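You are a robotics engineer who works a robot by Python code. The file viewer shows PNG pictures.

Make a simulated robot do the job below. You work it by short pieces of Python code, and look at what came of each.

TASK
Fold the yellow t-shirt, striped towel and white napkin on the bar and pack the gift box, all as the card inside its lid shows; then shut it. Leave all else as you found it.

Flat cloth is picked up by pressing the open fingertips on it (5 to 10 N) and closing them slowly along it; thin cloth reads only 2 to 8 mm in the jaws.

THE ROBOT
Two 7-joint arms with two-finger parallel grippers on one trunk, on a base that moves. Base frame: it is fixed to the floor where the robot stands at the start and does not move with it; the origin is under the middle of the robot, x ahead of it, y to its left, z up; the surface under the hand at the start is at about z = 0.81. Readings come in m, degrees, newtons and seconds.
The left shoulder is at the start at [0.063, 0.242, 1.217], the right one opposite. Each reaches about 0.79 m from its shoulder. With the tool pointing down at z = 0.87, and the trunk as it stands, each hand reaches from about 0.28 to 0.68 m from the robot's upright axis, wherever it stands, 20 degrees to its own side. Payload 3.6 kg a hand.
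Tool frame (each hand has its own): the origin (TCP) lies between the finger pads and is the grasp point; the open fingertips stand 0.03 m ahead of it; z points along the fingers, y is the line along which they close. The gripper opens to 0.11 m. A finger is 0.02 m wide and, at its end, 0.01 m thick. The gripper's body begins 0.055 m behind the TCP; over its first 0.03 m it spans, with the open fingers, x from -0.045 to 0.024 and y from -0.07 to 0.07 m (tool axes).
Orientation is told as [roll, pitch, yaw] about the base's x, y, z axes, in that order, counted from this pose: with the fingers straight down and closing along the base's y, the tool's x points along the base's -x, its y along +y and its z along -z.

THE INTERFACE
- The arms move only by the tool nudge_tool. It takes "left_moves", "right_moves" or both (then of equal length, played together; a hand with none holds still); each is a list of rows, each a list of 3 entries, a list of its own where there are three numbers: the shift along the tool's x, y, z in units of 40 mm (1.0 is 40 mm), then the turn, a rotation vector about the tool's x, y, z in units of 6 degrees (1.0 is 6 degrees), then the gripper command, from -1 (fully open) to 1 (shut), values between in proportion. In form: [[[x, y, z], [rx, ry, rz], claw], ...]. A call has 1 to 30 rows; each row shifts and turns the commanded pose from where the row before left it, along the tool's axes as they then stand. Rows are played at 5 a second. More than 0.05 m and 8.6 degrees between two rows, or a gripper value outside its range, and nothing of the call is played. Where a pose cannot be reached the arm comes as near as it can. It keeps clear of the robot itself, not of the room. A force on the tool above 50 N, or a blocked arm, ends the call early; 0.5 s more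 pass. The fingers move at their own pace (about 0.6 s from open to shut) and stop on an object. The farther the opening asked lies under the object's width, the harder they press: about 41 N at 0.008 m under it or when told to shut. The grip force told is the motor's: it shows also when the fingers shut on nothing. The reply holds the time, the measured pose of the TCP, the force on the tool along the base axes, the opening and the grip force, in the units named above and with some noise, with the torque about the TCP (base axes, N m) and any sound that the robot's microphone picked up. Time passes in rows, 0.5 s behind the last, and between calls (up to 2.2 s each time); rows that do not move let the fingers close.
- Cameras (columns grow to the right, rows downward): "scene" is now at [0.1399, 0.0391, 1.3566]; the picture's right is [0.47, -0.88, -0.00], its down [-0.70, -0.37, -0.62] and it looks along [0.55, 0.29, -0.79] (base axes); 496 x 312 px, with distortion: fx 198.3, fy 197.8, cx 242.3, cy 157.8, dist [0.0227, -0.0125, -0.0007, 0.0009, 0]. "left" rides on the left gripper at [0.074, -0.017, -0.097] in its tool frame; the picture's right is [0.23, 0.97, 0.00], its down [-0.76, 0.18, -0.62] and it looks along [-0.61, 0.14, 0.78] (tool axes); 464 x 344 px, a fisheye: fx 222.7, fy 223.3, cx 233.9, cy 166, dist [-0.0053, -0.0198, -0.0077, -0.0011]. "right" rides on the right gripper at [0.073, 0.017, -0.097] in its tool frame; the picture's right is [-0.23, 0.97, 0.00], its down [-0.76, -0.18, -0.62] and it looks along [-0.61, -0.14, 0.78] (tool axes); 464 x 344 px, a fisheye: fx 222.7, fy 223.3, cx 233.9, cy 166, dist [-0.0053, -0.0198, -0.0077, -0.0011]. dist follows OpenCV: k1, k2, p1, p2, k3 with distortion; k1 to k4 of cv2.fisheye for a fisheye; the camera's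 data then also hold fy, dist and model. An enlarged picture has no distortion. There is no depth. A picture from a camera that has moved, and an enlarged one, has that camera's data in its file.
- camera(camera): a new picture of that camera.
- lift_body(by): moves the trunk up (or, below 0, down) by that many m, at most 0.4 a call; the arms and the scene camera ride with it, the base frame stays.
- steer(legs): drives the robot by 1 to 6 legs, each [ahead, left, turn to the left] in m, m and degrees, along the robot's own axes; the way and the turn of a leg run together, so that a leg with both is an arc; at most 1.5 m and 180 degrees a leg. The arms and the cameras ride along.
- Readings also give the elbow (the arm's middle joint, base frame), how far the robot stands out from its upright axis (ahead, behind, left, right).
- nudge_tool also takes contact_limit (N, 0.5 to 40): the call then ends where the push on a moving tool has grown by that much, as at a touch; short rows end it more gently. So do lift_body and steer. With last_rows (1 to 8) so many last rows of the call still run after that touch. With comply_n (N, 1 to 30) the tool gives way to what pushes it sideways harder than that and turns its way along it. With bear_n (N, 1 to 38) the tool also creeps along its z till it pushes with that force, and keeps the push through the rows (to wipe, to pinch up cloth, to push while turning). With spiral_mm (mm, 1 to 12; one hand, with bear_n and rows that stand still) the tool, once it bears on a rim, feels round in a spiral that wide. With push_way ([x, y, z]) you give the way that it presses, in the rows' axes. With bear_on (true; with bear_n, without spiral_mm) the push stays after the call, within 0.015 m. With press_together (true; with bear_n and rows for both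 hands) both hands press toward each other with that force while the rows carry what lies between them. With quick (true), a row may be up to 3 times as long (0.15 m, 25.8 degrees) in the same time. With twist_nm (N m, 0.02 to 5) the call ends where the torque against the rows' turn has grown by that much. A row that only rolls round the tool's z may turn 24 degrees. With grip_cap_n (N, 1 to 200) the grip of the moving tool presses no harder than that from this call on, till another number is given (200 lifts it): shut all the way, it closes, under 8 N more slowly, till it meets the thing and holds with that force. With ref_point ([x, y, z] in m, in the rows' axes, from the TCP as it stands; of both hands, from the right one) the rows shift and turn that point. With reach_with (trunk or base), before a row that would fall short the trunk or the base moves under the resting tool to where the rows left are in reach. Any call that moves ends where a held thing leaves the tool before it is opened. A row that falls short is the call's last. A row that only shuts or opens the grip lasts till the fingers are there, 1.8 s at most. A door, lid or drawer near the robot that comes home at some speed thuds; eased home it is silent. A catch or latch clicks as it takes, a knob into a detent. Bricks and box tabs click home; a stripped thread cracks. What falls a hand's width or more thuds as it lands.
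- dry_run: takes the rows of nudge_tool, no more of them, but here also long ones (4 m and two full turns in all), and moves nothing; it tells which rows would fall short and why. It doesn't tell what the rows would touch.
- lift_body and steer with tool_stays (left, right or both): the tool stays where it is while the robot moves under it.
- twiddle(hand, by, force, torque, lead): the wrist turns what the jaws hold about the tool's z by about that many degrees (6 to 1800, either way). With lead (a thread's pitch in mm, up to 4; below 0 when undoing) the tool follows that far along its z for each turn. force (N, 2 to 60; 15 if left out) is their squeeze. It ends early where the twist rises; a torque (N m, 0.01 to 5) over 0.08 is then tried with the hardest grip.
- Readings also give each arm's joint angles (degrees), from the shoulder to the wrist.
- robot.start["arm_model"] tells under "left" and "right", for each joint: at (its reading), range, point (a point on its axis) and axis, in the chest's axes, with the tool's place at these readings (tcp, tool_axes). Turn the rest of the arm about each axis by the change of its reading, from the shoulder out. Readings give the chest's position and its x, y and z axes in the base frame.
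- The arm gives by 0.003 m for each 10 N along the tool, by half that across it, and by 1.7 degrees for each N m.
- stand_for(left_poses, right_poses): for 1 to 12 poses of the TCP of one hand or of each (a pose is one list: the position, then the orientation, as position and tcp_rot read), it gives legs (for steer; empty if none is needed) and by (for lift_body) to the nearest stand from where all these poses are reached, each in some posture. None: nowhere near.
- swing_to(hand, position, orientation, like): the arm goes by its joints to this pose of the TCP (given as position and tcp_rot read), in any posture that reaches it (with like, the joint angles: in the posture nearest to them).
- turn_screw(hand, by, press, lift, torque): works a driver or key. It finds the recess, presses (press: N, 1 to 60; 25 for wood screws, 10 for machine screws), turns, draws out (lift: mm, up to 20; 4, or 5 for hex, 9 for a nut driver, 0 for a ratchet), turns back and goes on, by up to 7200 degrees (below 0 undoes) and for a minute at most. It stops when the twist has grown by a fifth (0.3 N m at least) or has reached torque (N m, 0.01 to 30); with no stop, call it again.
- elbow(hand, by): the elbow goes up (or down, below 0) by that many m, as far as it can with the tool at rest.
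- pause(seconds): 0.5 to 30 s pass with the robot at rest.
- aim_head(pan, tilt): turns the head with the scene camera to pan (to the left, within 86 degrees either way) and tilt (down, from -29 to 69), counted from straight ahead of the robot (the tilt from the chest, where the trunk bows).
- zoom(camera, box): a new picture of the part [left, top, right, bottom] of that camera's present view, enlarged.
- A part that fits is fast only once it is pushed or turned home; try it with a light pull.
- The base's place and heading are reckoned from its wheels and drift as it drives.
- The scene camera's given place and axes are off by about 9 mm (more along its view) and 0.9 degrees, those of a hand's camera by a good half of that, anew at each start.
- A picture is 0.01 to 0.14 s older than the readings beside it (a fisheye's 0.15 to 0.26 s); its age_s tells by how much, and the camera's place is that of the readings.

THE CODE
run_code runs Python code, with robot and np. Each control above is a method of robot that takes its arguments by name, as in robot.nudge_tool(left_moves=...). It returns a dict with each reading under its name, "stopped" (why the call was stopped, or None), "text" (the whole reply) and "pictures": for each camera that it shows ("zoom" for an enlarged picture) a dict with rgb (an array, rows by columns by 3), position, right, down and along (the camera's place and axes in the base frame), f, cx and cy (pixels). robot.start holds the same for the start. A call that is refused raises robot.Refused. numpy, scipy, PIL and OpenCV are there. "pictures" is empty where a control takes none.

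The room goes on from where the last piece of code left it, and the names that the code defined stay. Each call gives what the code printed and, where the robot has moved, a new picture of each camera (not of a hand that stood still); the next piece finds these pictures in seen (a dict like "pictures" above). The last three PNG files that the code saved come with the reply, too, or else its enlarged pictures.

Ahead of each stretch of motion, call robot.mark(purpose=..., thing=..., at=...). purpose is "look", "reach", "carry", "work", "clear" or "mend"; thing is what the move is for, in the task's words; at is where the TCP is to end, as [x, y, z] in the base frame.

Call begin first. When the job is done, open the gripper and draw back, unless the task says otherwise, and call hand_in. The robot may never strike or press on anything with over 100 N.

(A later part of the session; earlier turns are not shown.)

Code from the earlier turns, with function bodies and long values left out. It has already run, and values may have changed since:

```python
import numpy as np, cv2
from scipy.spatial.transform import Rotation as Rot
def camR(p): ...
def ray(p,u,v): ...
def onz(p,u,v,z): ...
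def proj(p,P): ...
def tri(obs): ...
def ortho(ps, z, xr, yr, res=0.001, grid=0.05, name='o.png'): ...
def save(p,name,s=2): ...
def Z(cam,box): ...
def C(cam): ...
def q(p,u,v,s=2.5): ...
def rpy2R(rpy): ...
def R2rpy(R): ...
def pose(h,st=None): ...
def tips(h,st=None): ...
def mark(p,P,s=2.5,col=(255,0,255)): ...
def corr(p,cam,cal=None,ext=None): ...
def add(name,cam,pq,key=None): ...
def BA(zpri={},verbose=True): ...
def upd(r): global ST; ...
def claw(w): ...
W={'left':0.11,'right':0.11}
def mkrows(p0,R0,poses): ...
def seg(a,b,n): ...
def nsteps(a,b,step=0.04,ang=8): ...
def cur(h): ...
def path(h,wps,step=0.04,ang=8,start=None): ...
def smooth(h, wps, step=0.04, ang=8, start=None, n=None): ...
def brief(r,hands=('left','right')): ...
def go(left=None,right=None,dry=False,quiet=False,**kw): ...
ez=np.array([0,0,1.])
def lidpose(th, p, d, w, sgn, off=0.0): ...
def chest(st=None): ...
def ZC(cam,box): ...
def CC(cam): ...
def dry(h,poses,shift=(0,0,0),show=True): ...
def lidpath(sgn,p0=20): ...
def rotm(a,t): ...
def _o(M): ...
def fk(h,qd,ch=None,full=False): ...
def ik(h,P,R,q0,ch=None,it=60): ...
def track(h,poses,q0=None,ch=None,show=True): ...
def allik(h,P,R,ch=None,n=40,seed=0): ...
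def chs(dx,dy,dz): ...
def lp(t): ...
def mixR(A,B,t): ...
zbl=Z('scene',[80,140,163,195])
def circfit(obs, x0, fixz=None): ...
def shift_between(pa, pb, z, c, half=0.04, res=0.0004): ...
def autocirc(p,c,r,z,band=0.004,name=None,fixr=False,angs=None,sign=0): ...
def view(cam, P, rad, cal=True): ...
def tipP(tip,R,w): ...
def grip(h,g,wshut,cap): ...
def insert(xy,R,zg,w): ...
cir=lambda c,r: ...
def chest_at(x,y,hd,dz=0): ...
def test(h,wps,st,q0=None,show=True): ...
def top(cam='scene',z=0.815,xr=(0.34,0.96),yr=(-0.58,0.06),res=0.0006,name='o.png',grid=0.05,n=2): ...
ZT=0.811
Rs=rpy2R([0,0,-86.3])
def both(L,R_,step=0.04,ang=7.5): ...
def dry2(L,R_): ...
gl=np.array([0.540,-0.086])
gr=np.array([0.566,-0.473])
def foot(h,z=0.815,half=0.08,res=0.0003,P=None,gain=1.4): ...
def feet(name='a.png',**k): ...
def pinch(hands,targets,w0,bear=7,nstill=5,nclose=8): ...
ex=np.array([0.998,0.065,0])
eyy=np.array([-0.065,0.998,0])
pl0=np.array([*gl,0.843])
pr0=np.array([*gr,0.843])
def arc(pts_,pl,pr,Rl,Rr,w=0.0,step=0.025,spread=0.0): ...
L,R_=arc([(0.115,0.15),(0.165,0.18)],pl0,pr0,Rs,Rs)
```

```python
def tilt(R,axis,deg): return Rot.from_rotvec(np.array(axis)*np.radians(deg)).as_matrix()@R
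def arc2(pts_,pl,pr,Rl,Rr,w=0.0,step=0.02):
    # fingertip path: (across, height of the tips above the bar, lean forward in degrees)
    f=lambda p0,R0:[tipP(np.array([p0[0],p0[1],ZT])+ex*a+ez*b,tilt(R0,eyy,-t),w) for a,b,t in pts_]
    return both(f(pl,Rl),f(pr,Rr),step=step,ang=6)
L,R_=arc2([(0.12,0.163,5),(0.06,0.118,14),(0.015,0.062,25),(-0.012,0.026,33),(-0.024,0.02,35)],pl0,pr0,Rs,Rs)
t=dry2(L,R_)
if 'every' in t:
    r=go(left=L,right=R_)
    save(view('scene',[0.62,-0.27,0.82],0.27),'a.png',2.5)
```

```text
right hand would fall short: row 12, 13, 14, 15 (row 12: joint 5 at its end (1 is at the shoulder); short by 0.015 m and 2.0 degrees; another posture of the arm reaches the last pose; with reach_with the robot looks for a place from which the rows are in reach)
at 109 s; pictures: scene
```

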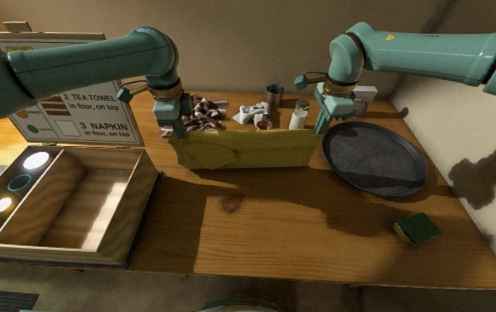

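```python
for k in(25,20,15,10):
    L,R_=arc2([(0.12,0.163,0.15*k),(0.06,0.118,0.4*k),(0.015,0.062,0.7*k),(-0.012,0.024,0.95*k),(-0.024,0.016,k)],pl0,pr0,Rs,Rs)
    print(k);t=dry2(L,R_)
    if 'every' in t: break
if 'every' in t:
    r=go(left=L,right=R_)
    save(view('scene',[0.62,-0.27,0.82],0.27),'a.png',2.5)
```

```text
25
right hand would fall short: row 14, 15 (row 14: joint 5 at its end (1 is at the shoulder); short by 0.018 m and 2.0 degrees; another posture of the arm reaches the last pose; with reach_with the robot looks for a place from which the rows are in reach)
20
right hand would fall short: row 14 (row 14: joint 3, 5 at its end (1 is at the shoulder); short by 0.012 m and 1.0 degrees; another posture of the arm reaches the last pose; with reach_with the robot looks for a place from which the rows are in reach)
15
every row is in reach
t 112.7 stopped: None
  left [0.5077, -0.0878, 0.8559] [14.9, 0.0, -86.3] F [0.0, -0.3, 0.1] w 0.0035 g 40.9 J [70.3, 42.0, -108.0, 130.2, 66.1, -96.5, 41.9] el [0.4651, 0.187, 1.1192]
  right [0.5342, -0.4742, 0.8557] [15.2, 0.1, -86.6] F [-0.2, -0.3, 0.5] w 0.0049 g 5.9 J [85.3, 54.4, -122.8, 128.4, -160.9, 72.6, -21.9] el [0.432, -0.7239, 1.1832]
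  > left joints allow a turn about the tool's z of: [230.0, -140.0]
  > right joints allow a turn about the tool's z of: [200.0, -170.0]
at 113 s; pictures: scene, right, left, a.png
```

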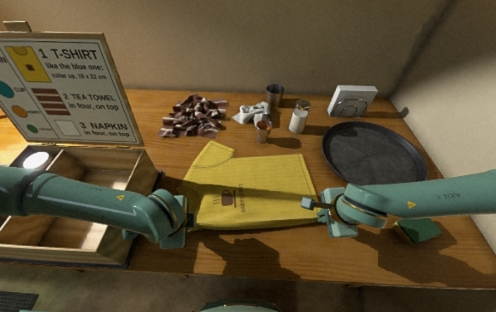

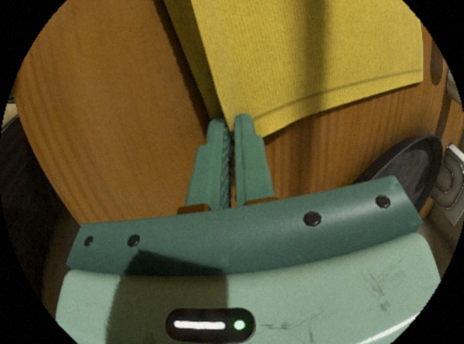

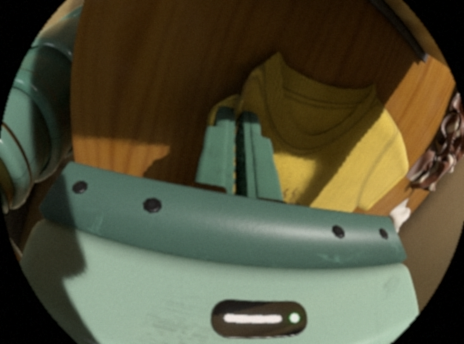

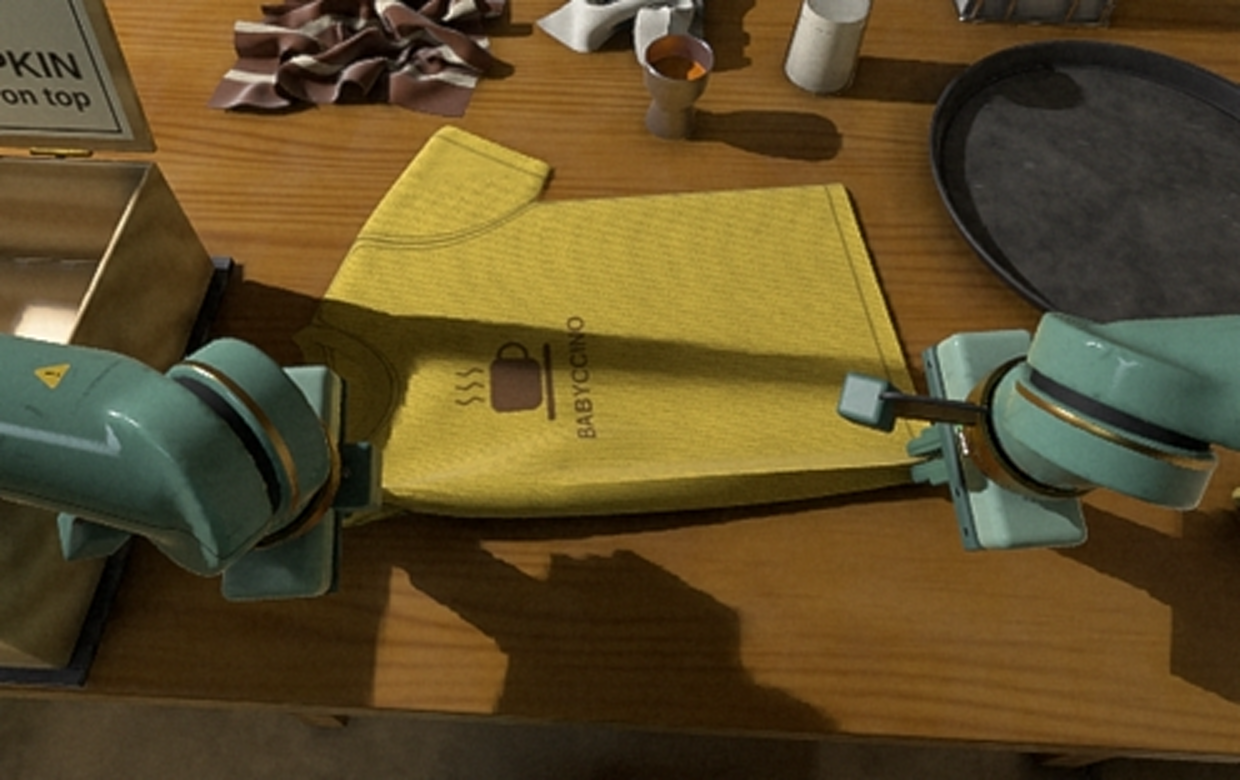

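```python
robot.mark(purpose='clear',thing='yellow t-shirt',at=[0.6,-0.08,0.95])
def rel(h,w,dirn,up=0.05):
    p,R,_=cur(h); d=np.array(dirn)
    return [(p,R,w),(p+d*0.3,R,w),(p+d*0.7+ez*0.012,R,w),(p+d+ez*0.03,R,w),(p+d+ez*up,R,w)]
L=rel('left',0.022,-ex*0.014);R_=rel('right',0.022,-ex*0.014)
L+=smooth('left',[(np.array([0.56,-0.08,0.97]),Rs,0.04)],start=L[-1],step=0.035,n=4);R_+=smooth('right',[(np.array([0.59,-0.47,0.97]),Rs,0.04)],start=R_[-1],n=4)
r=go(left=L,right=R_)
TS=top(name='a.png'); 
save(view('left',[0.58,-0.1,0.82],0.12),'b.png',2);save(view('right',[0.60,-0.47,0.82],0.12),'c.png',2)
```

```text
t 115.4 stopped: None
  left [0.5605, -0.0803, 0.9703] [0.0, 0.1, -86.5] F [-0.2, 0.1, -0.1] w 0.0395 g 0.1 J [88.7, 44.3, -97.0, 123.3, 109.6, -99.8, 24.6] el [0.484, 0.1961, 1.202]
  right [0.5899, -0.4701, 0.9701] [0.0, 0.2, -86.2] F [0.0, 0.1, 0.1] w 0.0399 g 0.0 J [104.2, 50.6, -115.0, 118.0, -118.5, 84.2, -51.5] el [0.4549, -0.708, 1.2559]
  > left joints allow a turn about the tool's z of: [220.0, -150.0]
  > right joints allow a turn about the tool's z of: [250.0, -120.0]
at 115 s; pictures: scene, right, left, a.png, b.png, c.png
```

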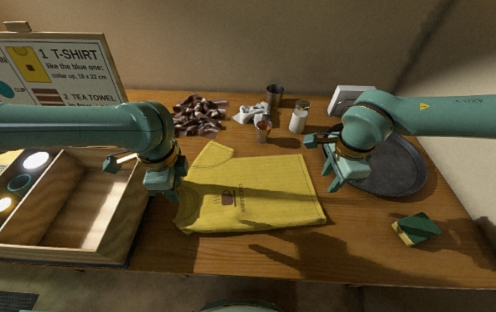

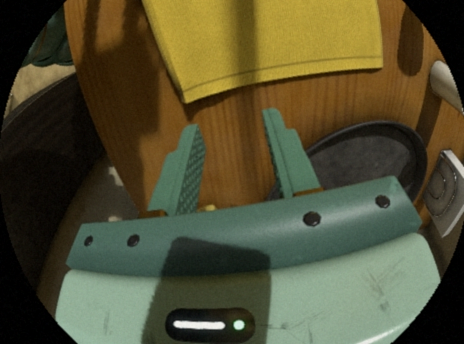

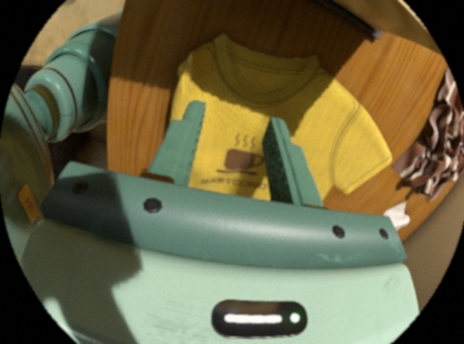

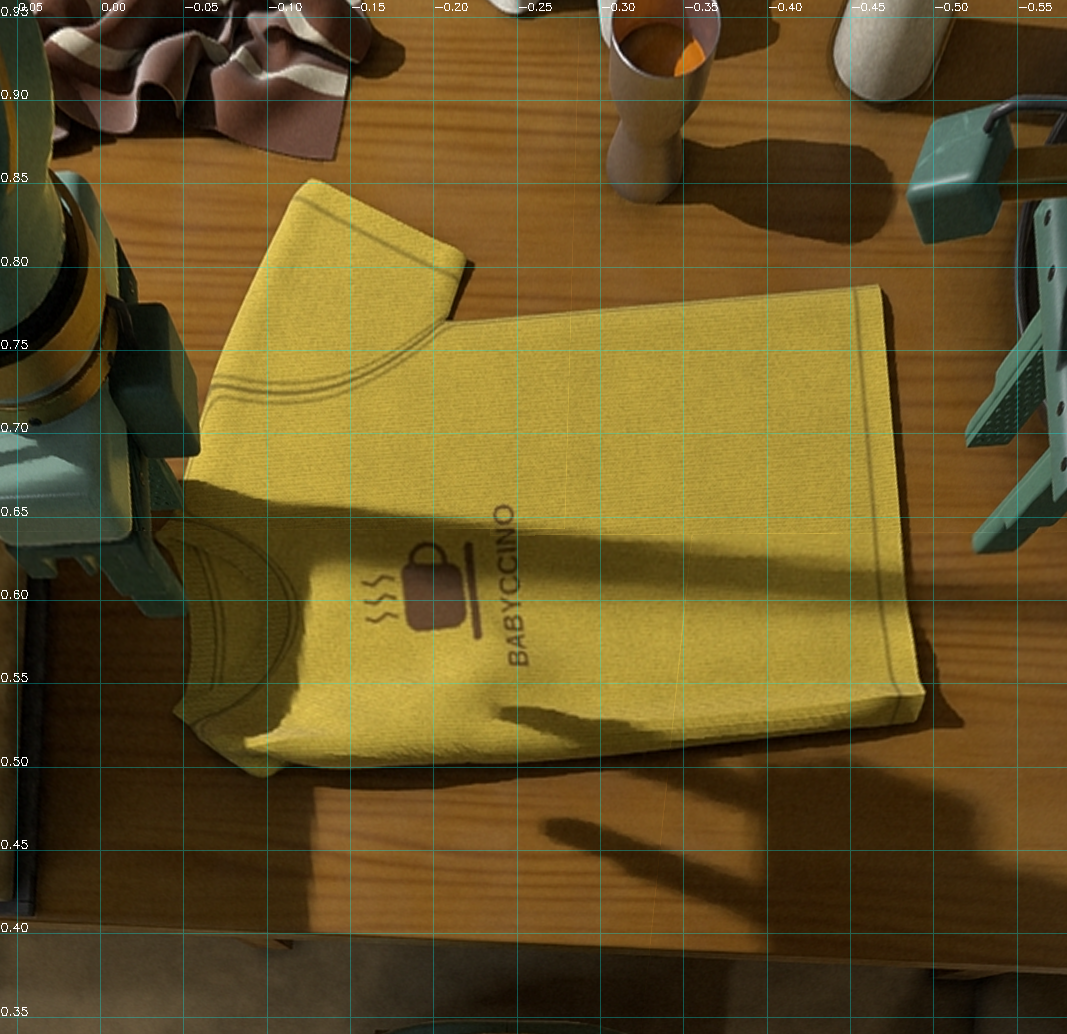

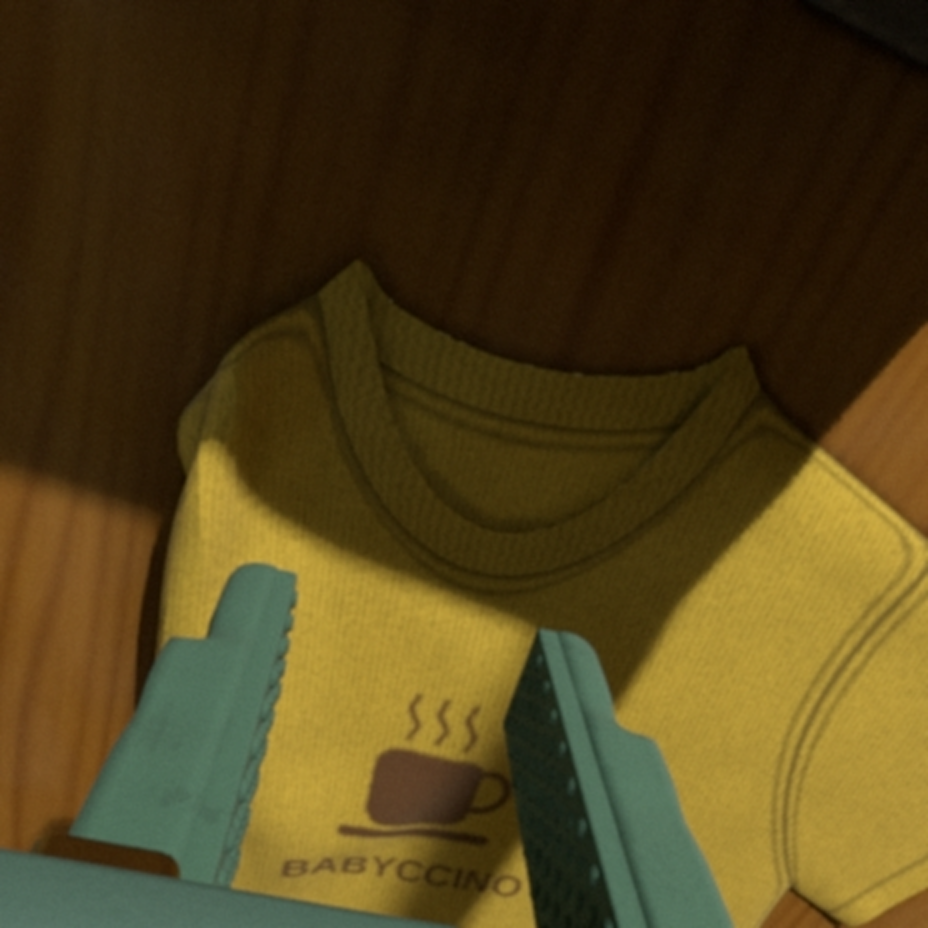

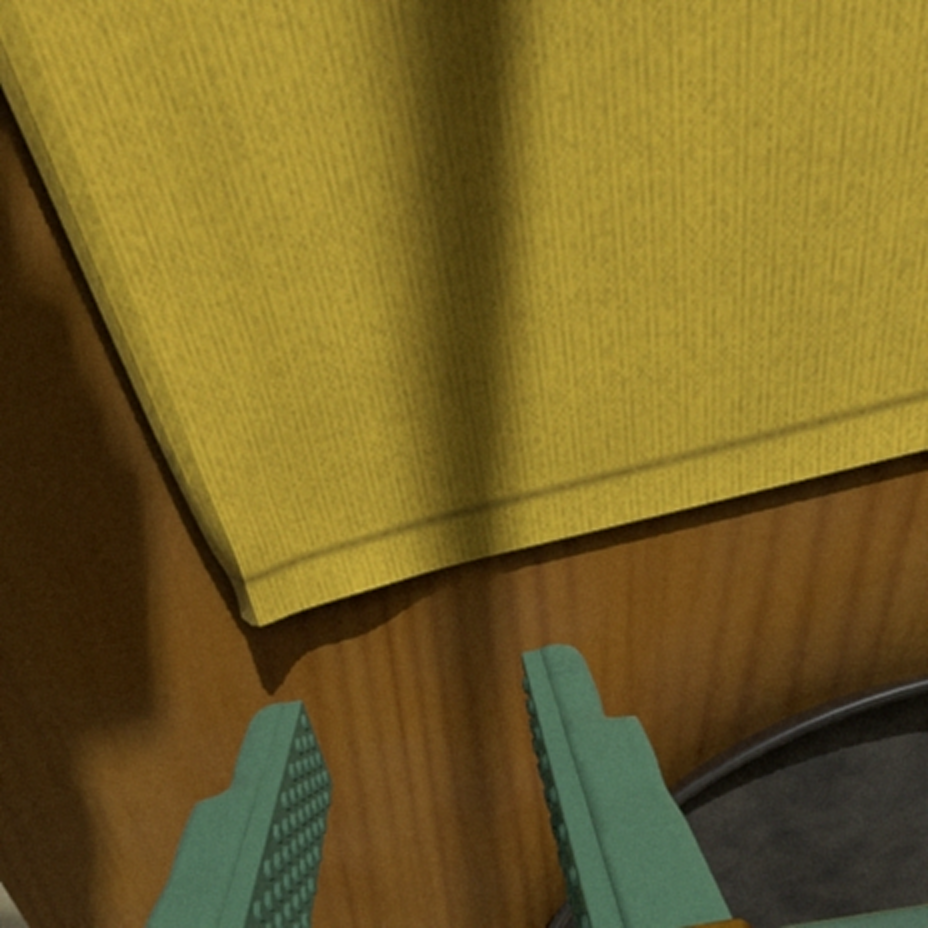

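```python
ex=np.array([0.9965,0.083,0]); eyy=np.array([-0.083,0.9965,0])
Rs=rpy2R([0,0,-85.3]); Rl=tilt(Rs,ex,4)
print(Rl[:,2])
gl=np.array([0.665,-0.076]);gr=np.array([0.698,-0.458])
L,R_=both([tipP([gl[0]-0.01,gl[1]-0.005,0.885],Rl,0.04),tipP([*gl,0.832],Rl,0.04)],[tipP([gr[0]-0.01,gr[1],0.885],Rs,0.04),tipP([*gr,0.832],Rs,0.04)],step=0.035)
t=dry2(L,R_)
robot.mark(purpose='reach',thing='yellow t-shirt',at=[0.665,-0.078,0.845])
r=go(left=L,right=R_)
feet()
```

```text
[-0.0058  0.0695 -0.9976]
every row is in reach
t 117.7 stopped: None
  left [0.6652, -0.0783, 0.8617] [-0.1, 3.8, -85.0] F [0.1, 0.2, 0.2] w 0.0395 g 0.0 J [76.5, 31.1, -95.8, 88.3, 99.2, -92.5, 3.8] el [0.5081, 0.1351, 1.1391]
  right [0.6986, -0.4585, 0.8615] [-0.3, -0.4, -85.3] F [-0.2, -0.1, 0.1] w 0.0399 g 0.0 J [88.3, 32.6, -113.1, 80.4, -113.0, 73.6, -65.9] el [0.5111, -0.6299, 1.188]
  > left joints allow a turn about the tool's z of: [170.0, -170.0]
  > right joints allow a turn about the tool's z of: [260.0, -110.0]
at 118 s; pictures: scene, right, left, a.png
```

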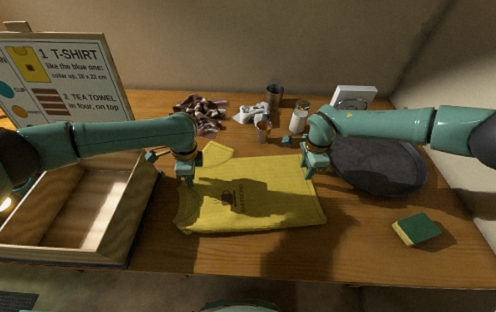

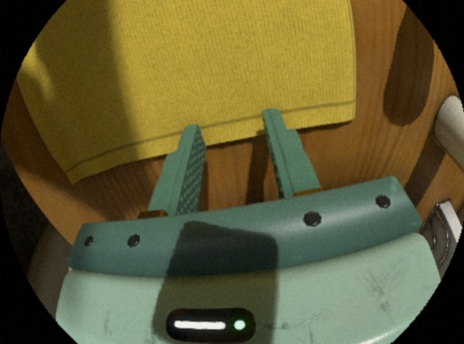

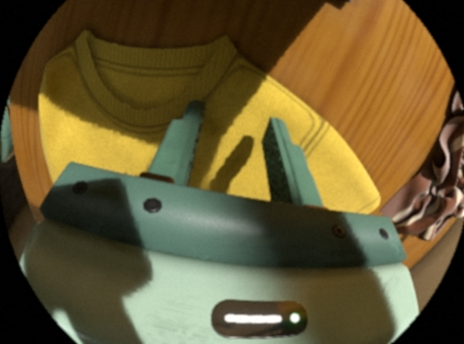

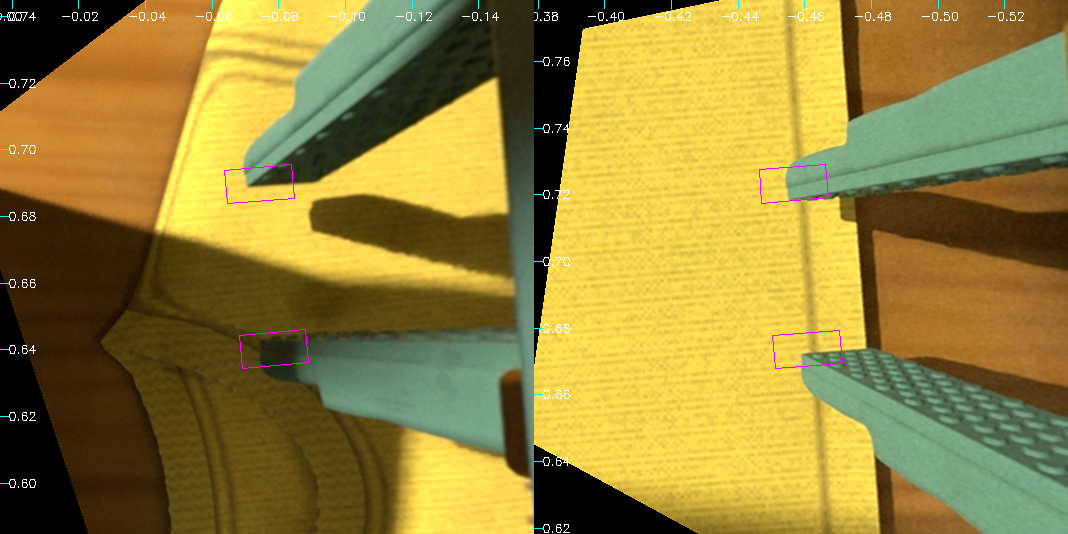

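```python
robot.mark(purpose='work',thing='yellow t-shirt: tuck the far side under',at=[0.68,-0.076,0.85])
r=pinch(['left','right'],dict(left=tipP([*gl,0.817],Rl,0)[:2],right=tipP([*gr,0.818],Rs,0)[:2]),0.04,nstill=3)
if min(r['left_width'],r['right_width'])>0.002:
    pl0=np.array([*gl,0.843]);pr0=np.array([*gr,0.843])
    L,R_=arc2([(-0.003,0.022,0),(-0.035,0.075,0),(-0.09,0.13,0),(-0.16,0.168,0)],pl0,pr0,Rl,Rs,step=0.025)
    t=dry2(L,R_)
    if 'every' in t:
        r=go(left=L,right=R_)
        save(view('scene',[0.55,-0.27,0.9],0.27),'a.png',2.5)
        save(view('left',[0.54,-0.14,0.88],0.15),'b.png',2)
```

```text
t 126.2 stopped: None
  left [0.665, -0.0774, 0.8404] [0.1, 3.8, -85.5] F [0.4, -0.9, 5.8] w 0.0042 g 7.6 J [74.0, 30.1, -95.8, 85.6, 96.3, -90.1, 1.3] el [0.5048, 0.1302, 1.127]
  right [0.6976, -0.4571, 0.8449] [0.4, 0.0, -85.3] F [-1.8, -0.8, 8.0] w 0.0053 g 7.6 J [86.0, 32.0, -112.9, 78.7, -113.5, 71.2, -65.3] el [0.5099, -0.6269, 1.1769]
  > left joints allow a turn about the tool's z of: [170.0, -170.0]
  > right joints allow a turn about the tool's z of: [260.0, -110.0]
every row is in reach
t 128.9 stopped: None
  left [0.5055, -0.0921, 1.0052] [0.0, 4.2, -85.5] F [0.2, -0.9, -0.2] w 0.0042 g 6.9 J [97.3, 40.7, -100.7, 134.2, 117.3, -104.5, 41.6] el [0.4989, 0.1799, 1.2368]
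  right [0.5387, -0.4727, 1.007] [0.0, 0.1, -85.3] F [0.3, 0.7, 0.1] w 0.0053 g 7.0 J [109.1, 56.9, -113.6, 131.0, -119.5, 90.3, -48.8] el [0.4279, -0.7311, 1.2689]
  > left joints allow a turn about the tool's z of: [240.0, -140.0]
  > right joints allow a turn about the tool's z of: [250.0, -130.0]
at 130 s; pictures: scene, right, left, a.png, b.png
```

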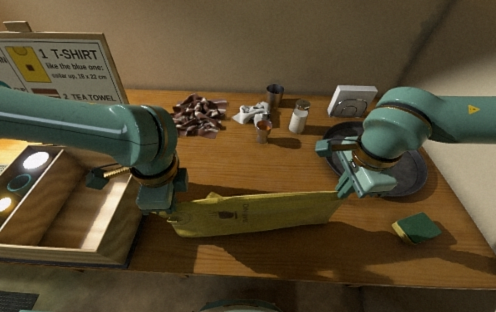

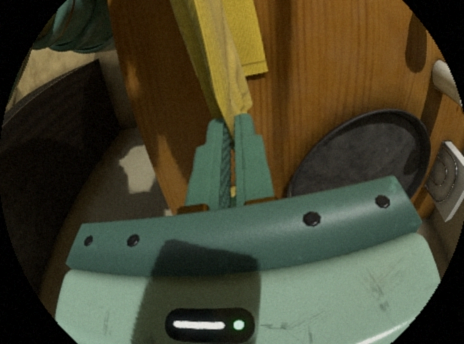

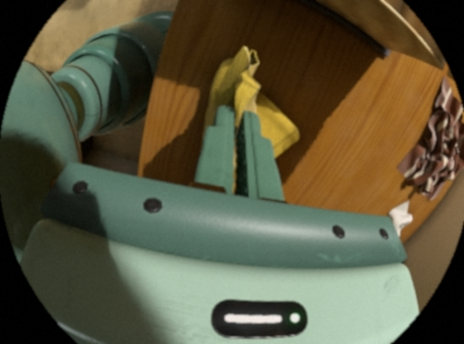

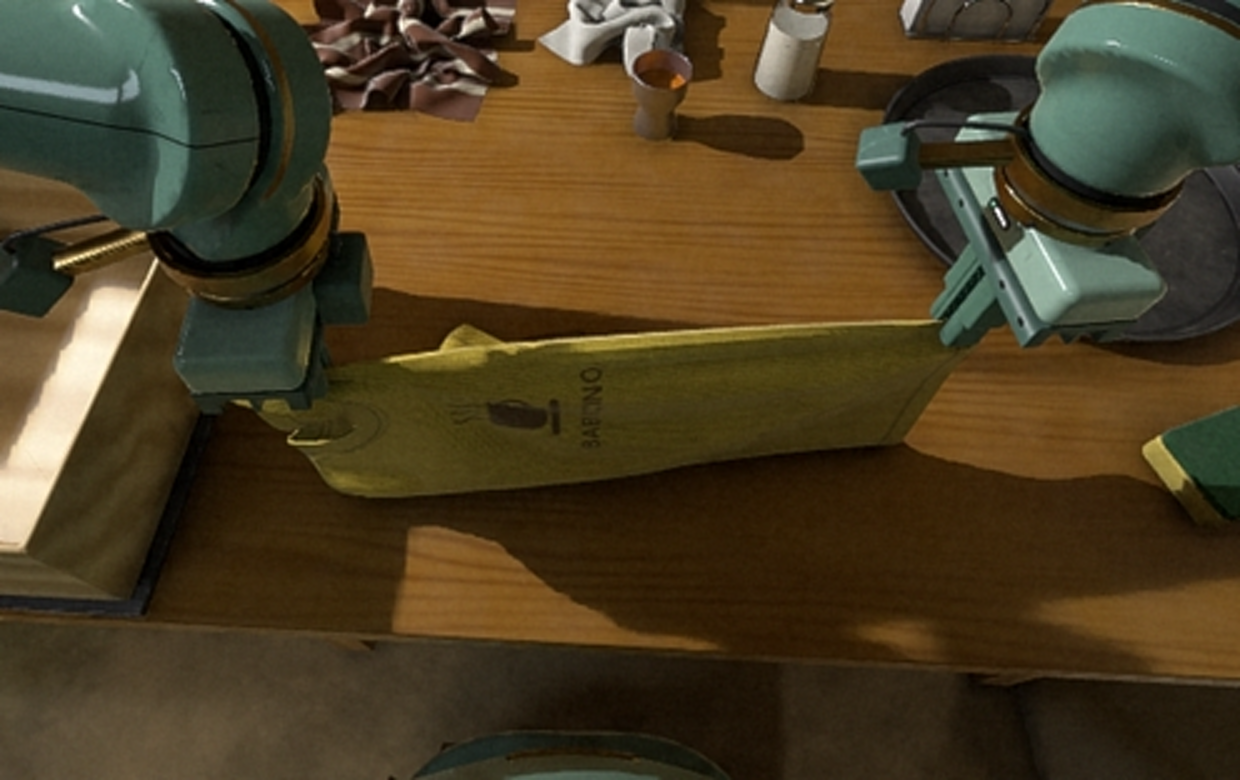

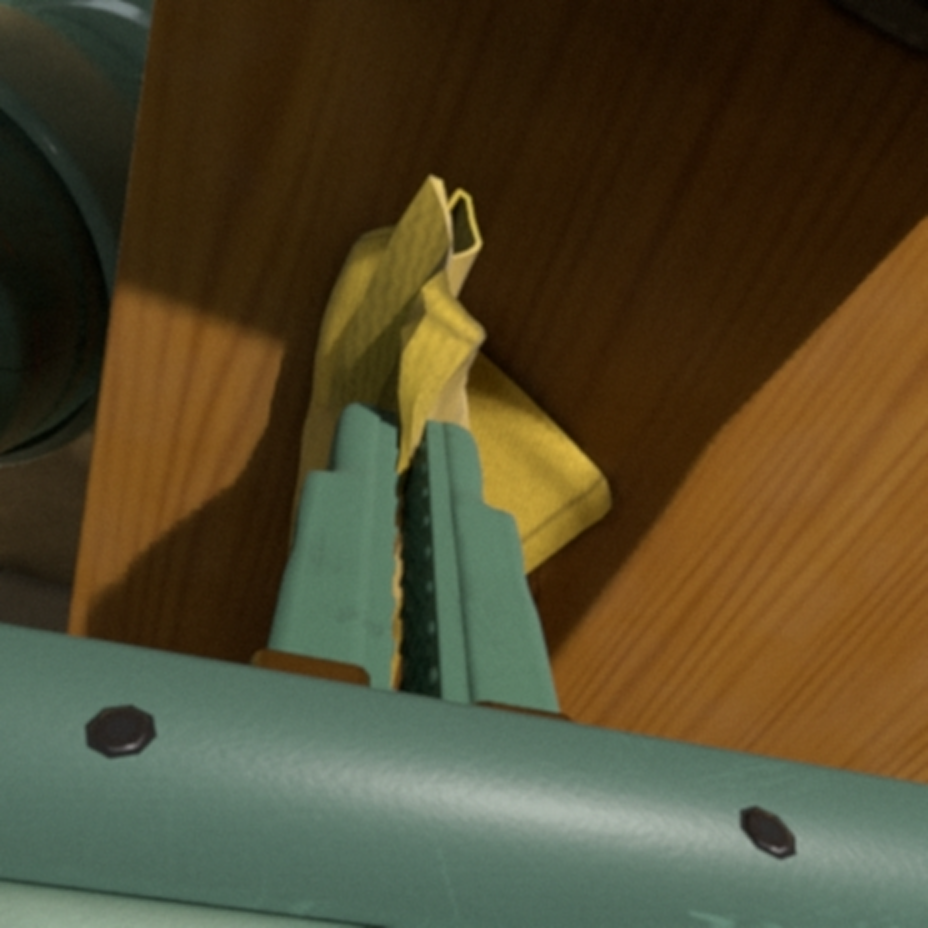

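```python
save(ZC('right',[150,0,300,130]),'a.png',2.3)
save(ZC('left',[190,30,320,200]),'b.png',2.3)
```

```text
at 130 s; pictures: a.png, b.png
```

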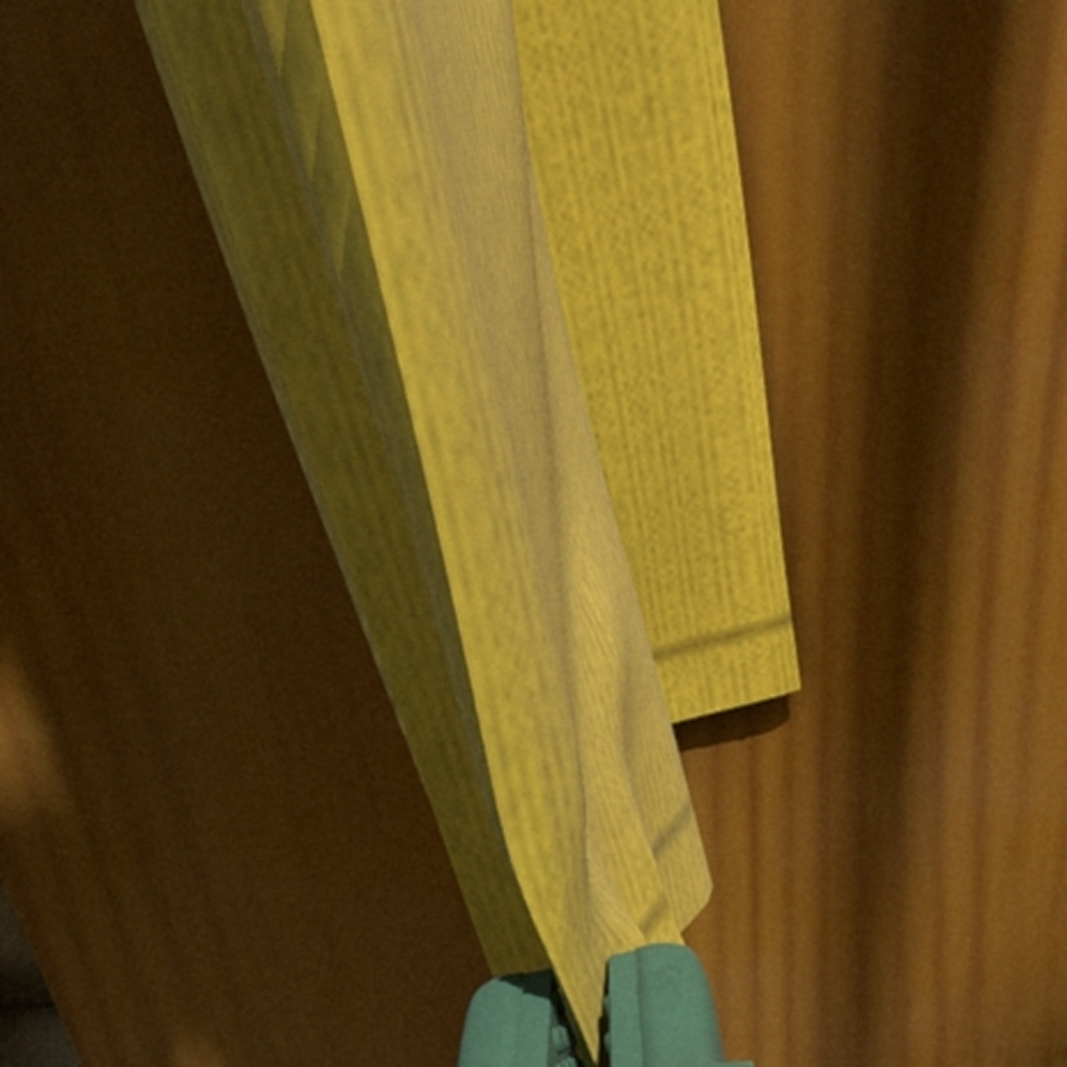

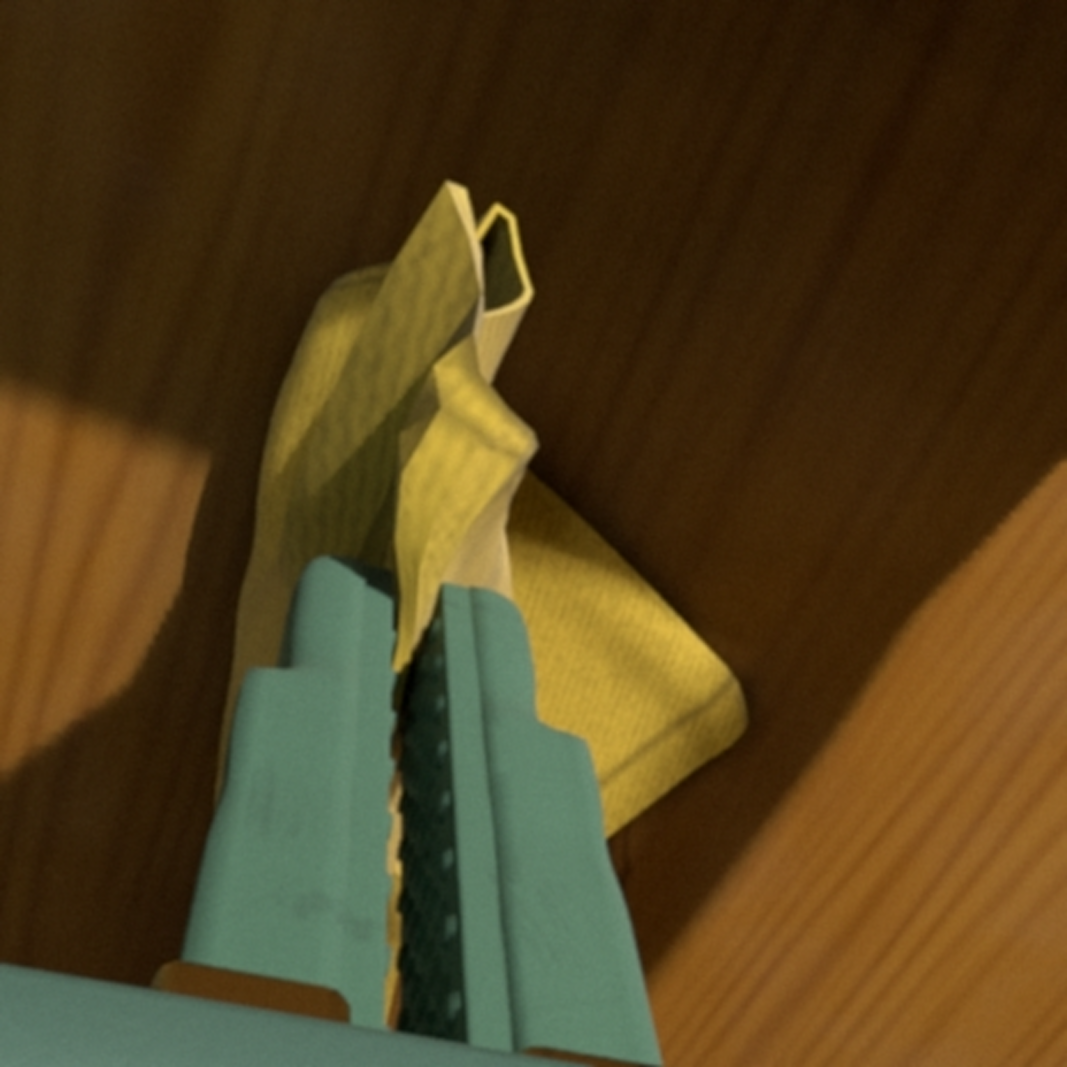

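```python
for k in(-28,-22,-15):
    L,R_=arc2([(-0.118,0.158,0.15*k),(-0.06,0.118,0.4*k),(-0.015,0.064,0.7*k),(0.012,0.028,0.95*k),(0.024,0.019,k)],pl0,pr0,Rl,Rs)
    print(k);t=dry2(L,R_)
    if 'every' in t: break
print(L[-1][0],R_[-1][0], fk('left',track('left',L,show=False)[-1][0],full=True)[3][[3,5]])
```

```text
-28
right hand would fall short: row 14 (row 14: the arm is stretched; short by 0.017 m and 2.0 degrees; the last pose is in reach with the trunk moved by -0.15 m; with reach_with the robot looks for a place from which the rows are in reach)
-22
every row is in reach
[ 0.7003 -0.0752  0.8577] [ 0.7331 -0.4551  0.8578] [[ 0.533   0.0484  1.1317]
 [ 0.7719 -0.0825  1.0336]]
at 130 s; pictures: scene
```

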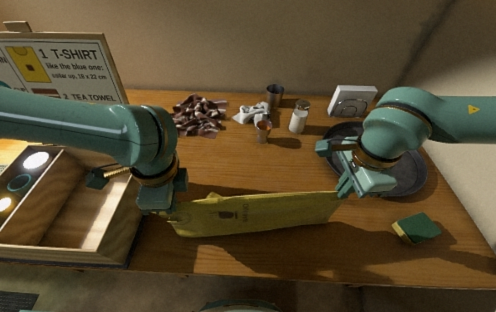

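```python
k=-21; Rl7=tilt(Rs,ex,7)
L,R_=arc2([(-0.118,0.158,0.15*k),(-0.06,0.118,0.4*k),(-0.015,0.064,0.7*k),(0.012,0.028,0.95*k),(0.024,0.019,k)],pl0,pr0,Rl7,Rs)
r=go(left=L,right=R_)
save(view('scene',[0.62,-0.27,0.82],0.27),'a.png',2.5)
```

```text
t 133.3 stopped: None
  left [0.6998, -0.0757, 0.8573] [-21.2, 6.8, -87.6] F [-0.1, 0.3, 0.4] w 0.0042 g 7.5 J [77.0, 13.6, -95.0, 47.7, 126.6, -111.4, -14.8] el [0.5342, 0.044, 1.1331]
  right [0.7322, -0.4542, 0.8574] [-21.2, 0.0, -85.4] F [0.6, 0.3, 0.0] w 0.0049 g 6.1 J [82.1, 7.8, -117.4, 26.7, -97.1, 103.1, -110.8] el [0.5389, -0.501, 1.1491]
  > left joints allow a turn about the tool's z of: [160.0, -200.0]
  > right joints allow a turn about the tool's z of: [280.0, -60.0]
at 133 s; pictures: scene, right, left, a.png
```

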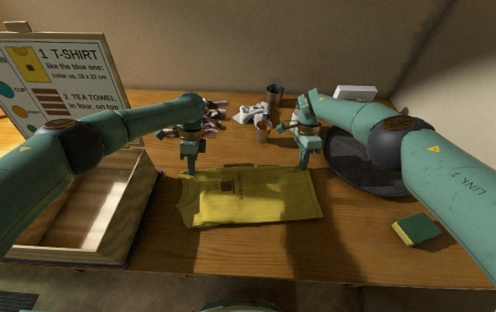

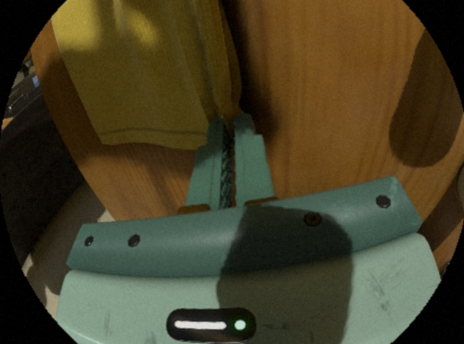

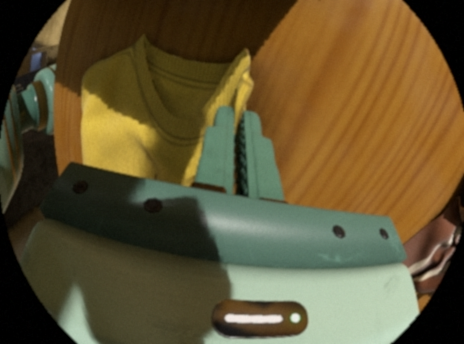

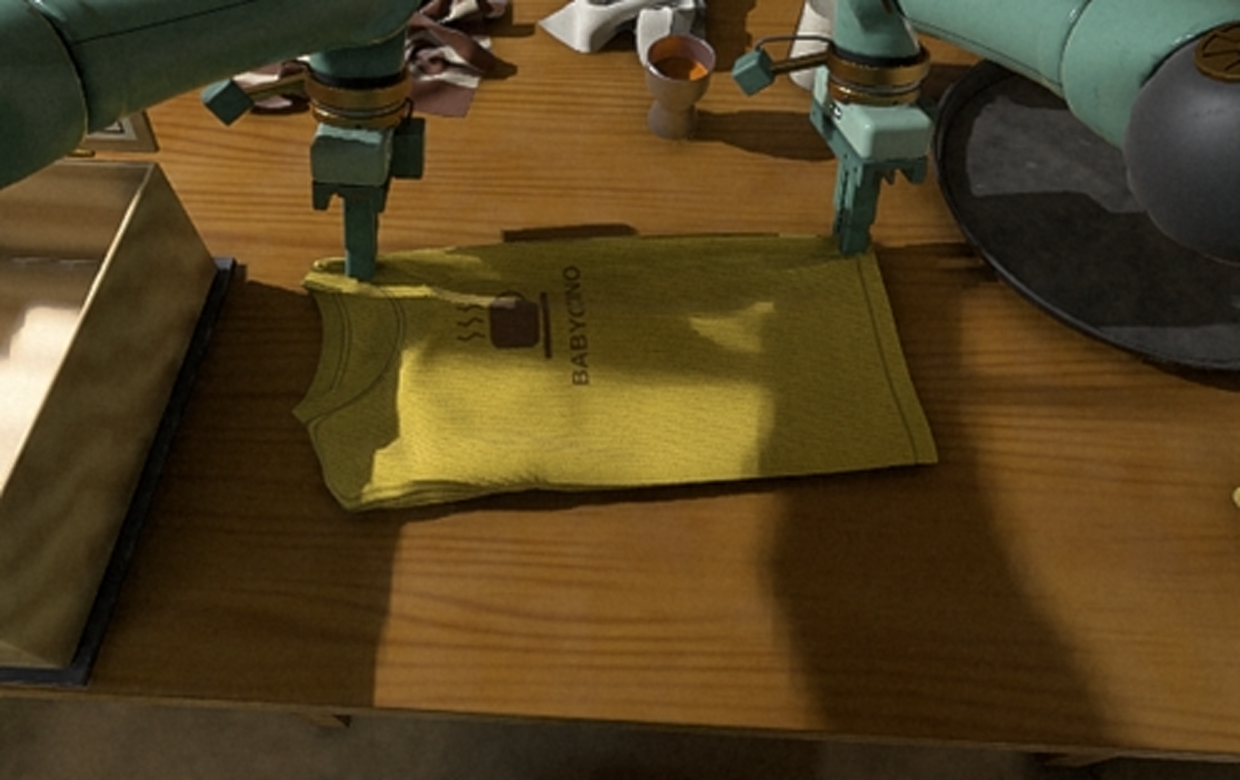

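```python
robot.mark(purpose='clear',thing='yellow t-shirt',at=[0.65,-0.08,1.0])
L=rel('left',0.024,ex*0.010);R_=rel('right',0.024,ex*0.010)
L+=smooth('left',[(np.array([0.66,-0.08,1.0]),rpy2R([0,0,-70]),0.04)],start=L[-1],step=0.035,n=5);R_+=smooth('right',[(np.array([0.69,-0.45,1.0]),rpy2R([0,0,-70]),0.04)],start=R_[-1],n=5)
t=dry2(L,R_)
r=go(left=L,right=R_)
TS=top(name='a.png',z=0.825,xr=(0.42,0.80),yr=(-0.54,0.02),res=0.0005); 
save(view('left',[0.60,-0.12,0.82],0.13),'b.png',2);save(view('right',[0.62,-0.42,0.82],0.14),'c.png',2)
```

```text
every row is in reach
t 136.1 stopped: None
  left [0.6596, -0.08, 1.0004] [0.2, -0.1, -70.1] F [-0.1, 0.4, 0.0] w 0.0403 g 0.0 J [92.7, 37.6, -93.9, 101.1, 117.7, -101.9, 25.8] el [0.508, 0.1659, 1.219]
  right [0.6902, -0.4503, 0.9997] [0.0, 0.1, -69.8] F [-0.1, 0.1, -0.1] w 0.0403 g 0.1 J [105.6, 37.6, -112.3, 93.3, -108.5, 87.1, -82.7] el [0.4989, -0.6539, 1.2702]
  > left joints allow a turn about the tool's z of: [220.0, -170.0]
  > right joints allow a turn about the tool's z of: [280.0, -90.0]
at 136 s; pictures: scene, right, left, a.png, b.png, c.png
```

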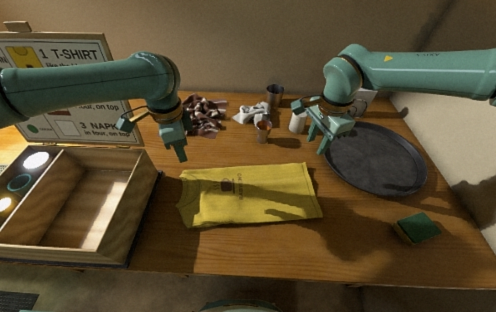

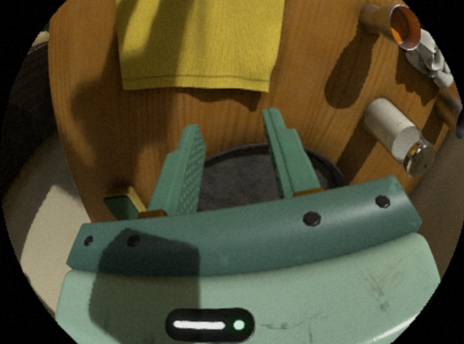

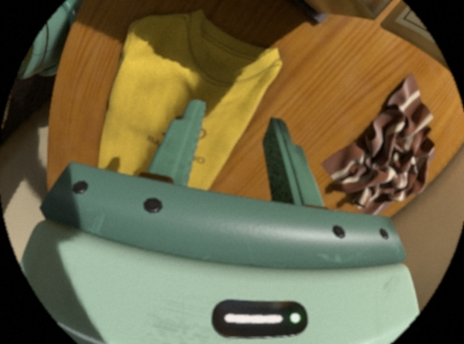

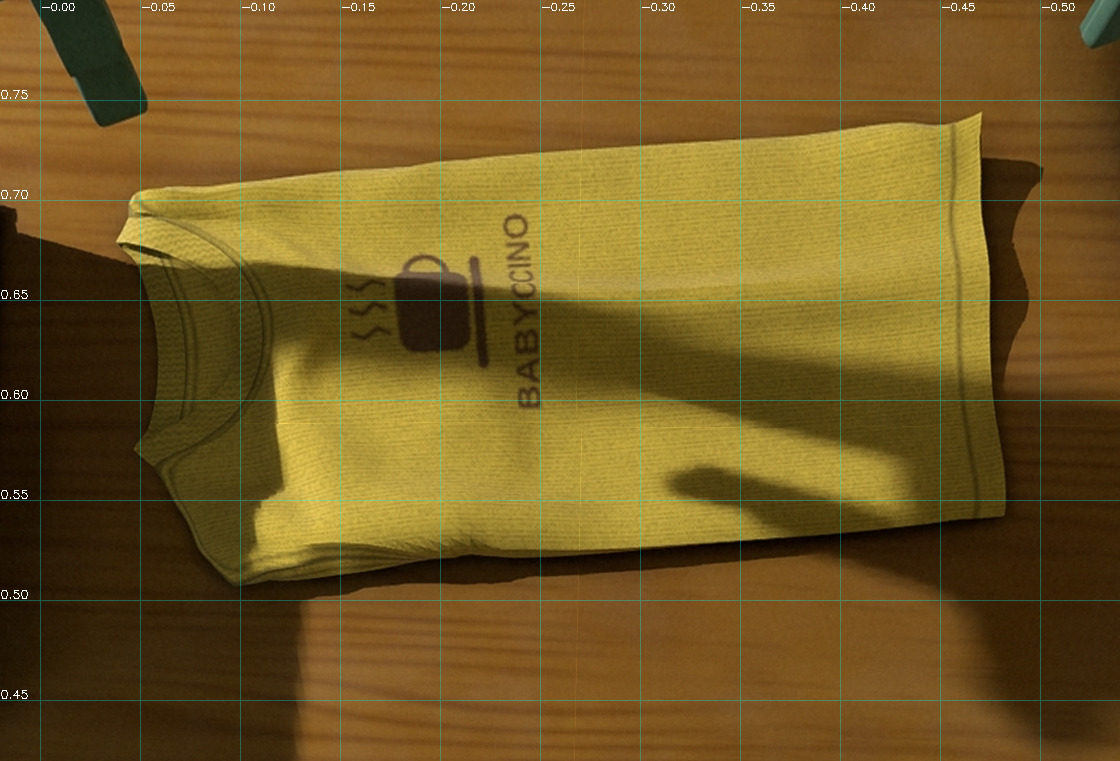

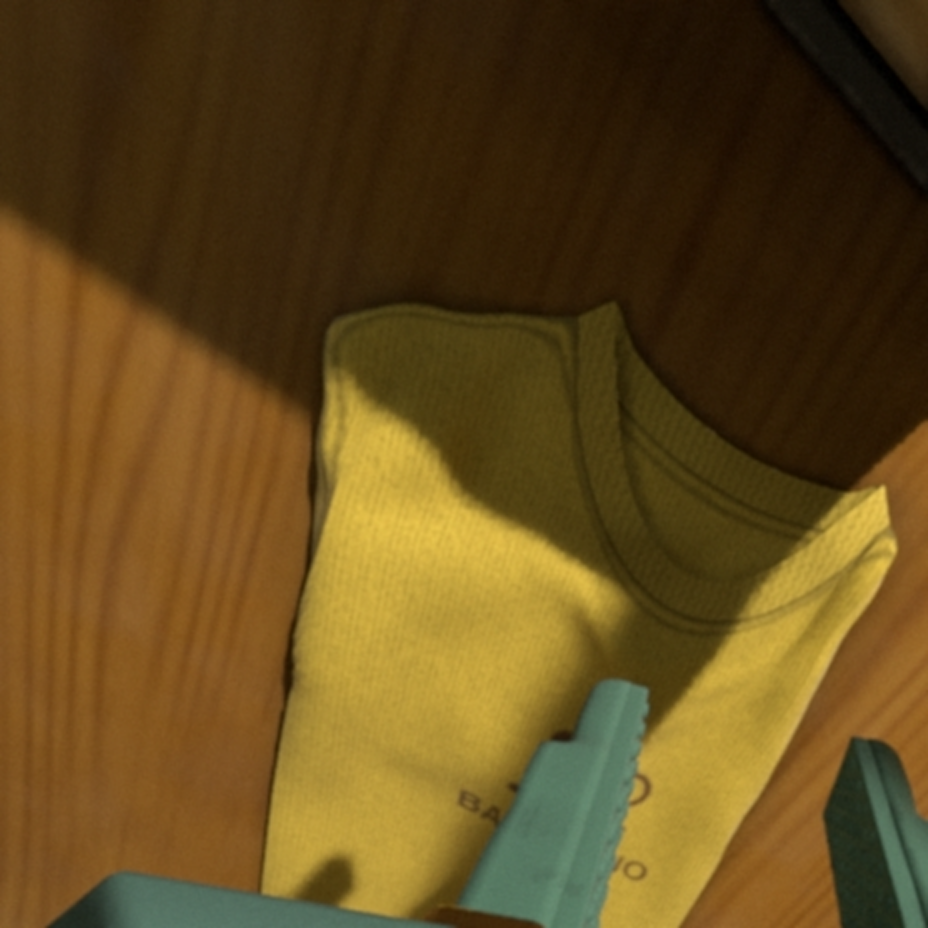

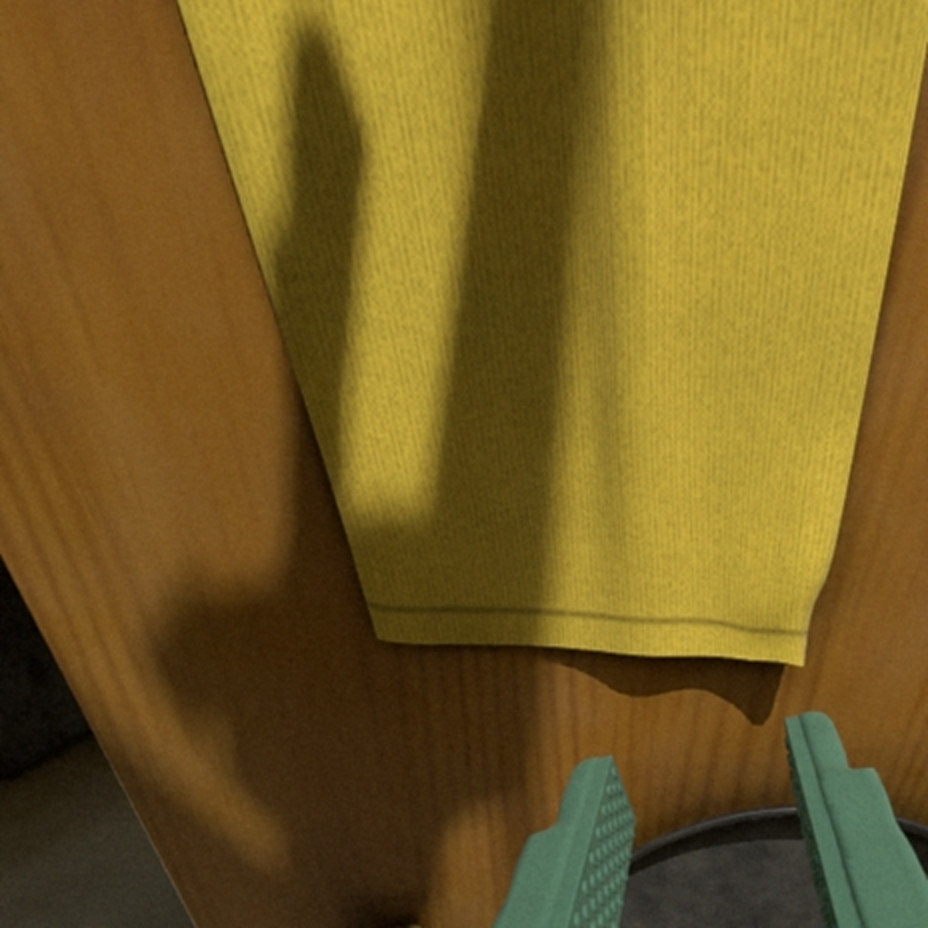

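```python
cb=corr(zbl,'scene')
_=ortho([cb],0.835,(0.42,0.72),(0.60,0.88),0.0004,0.02,'a.png')
TR=top('right',name='b.png',z=0.825,xr=(0.42,0.80),yr=(-0.54,0.02),res=0.0005)
```

```text
at 136 s; pictures: a.png, b.png
```

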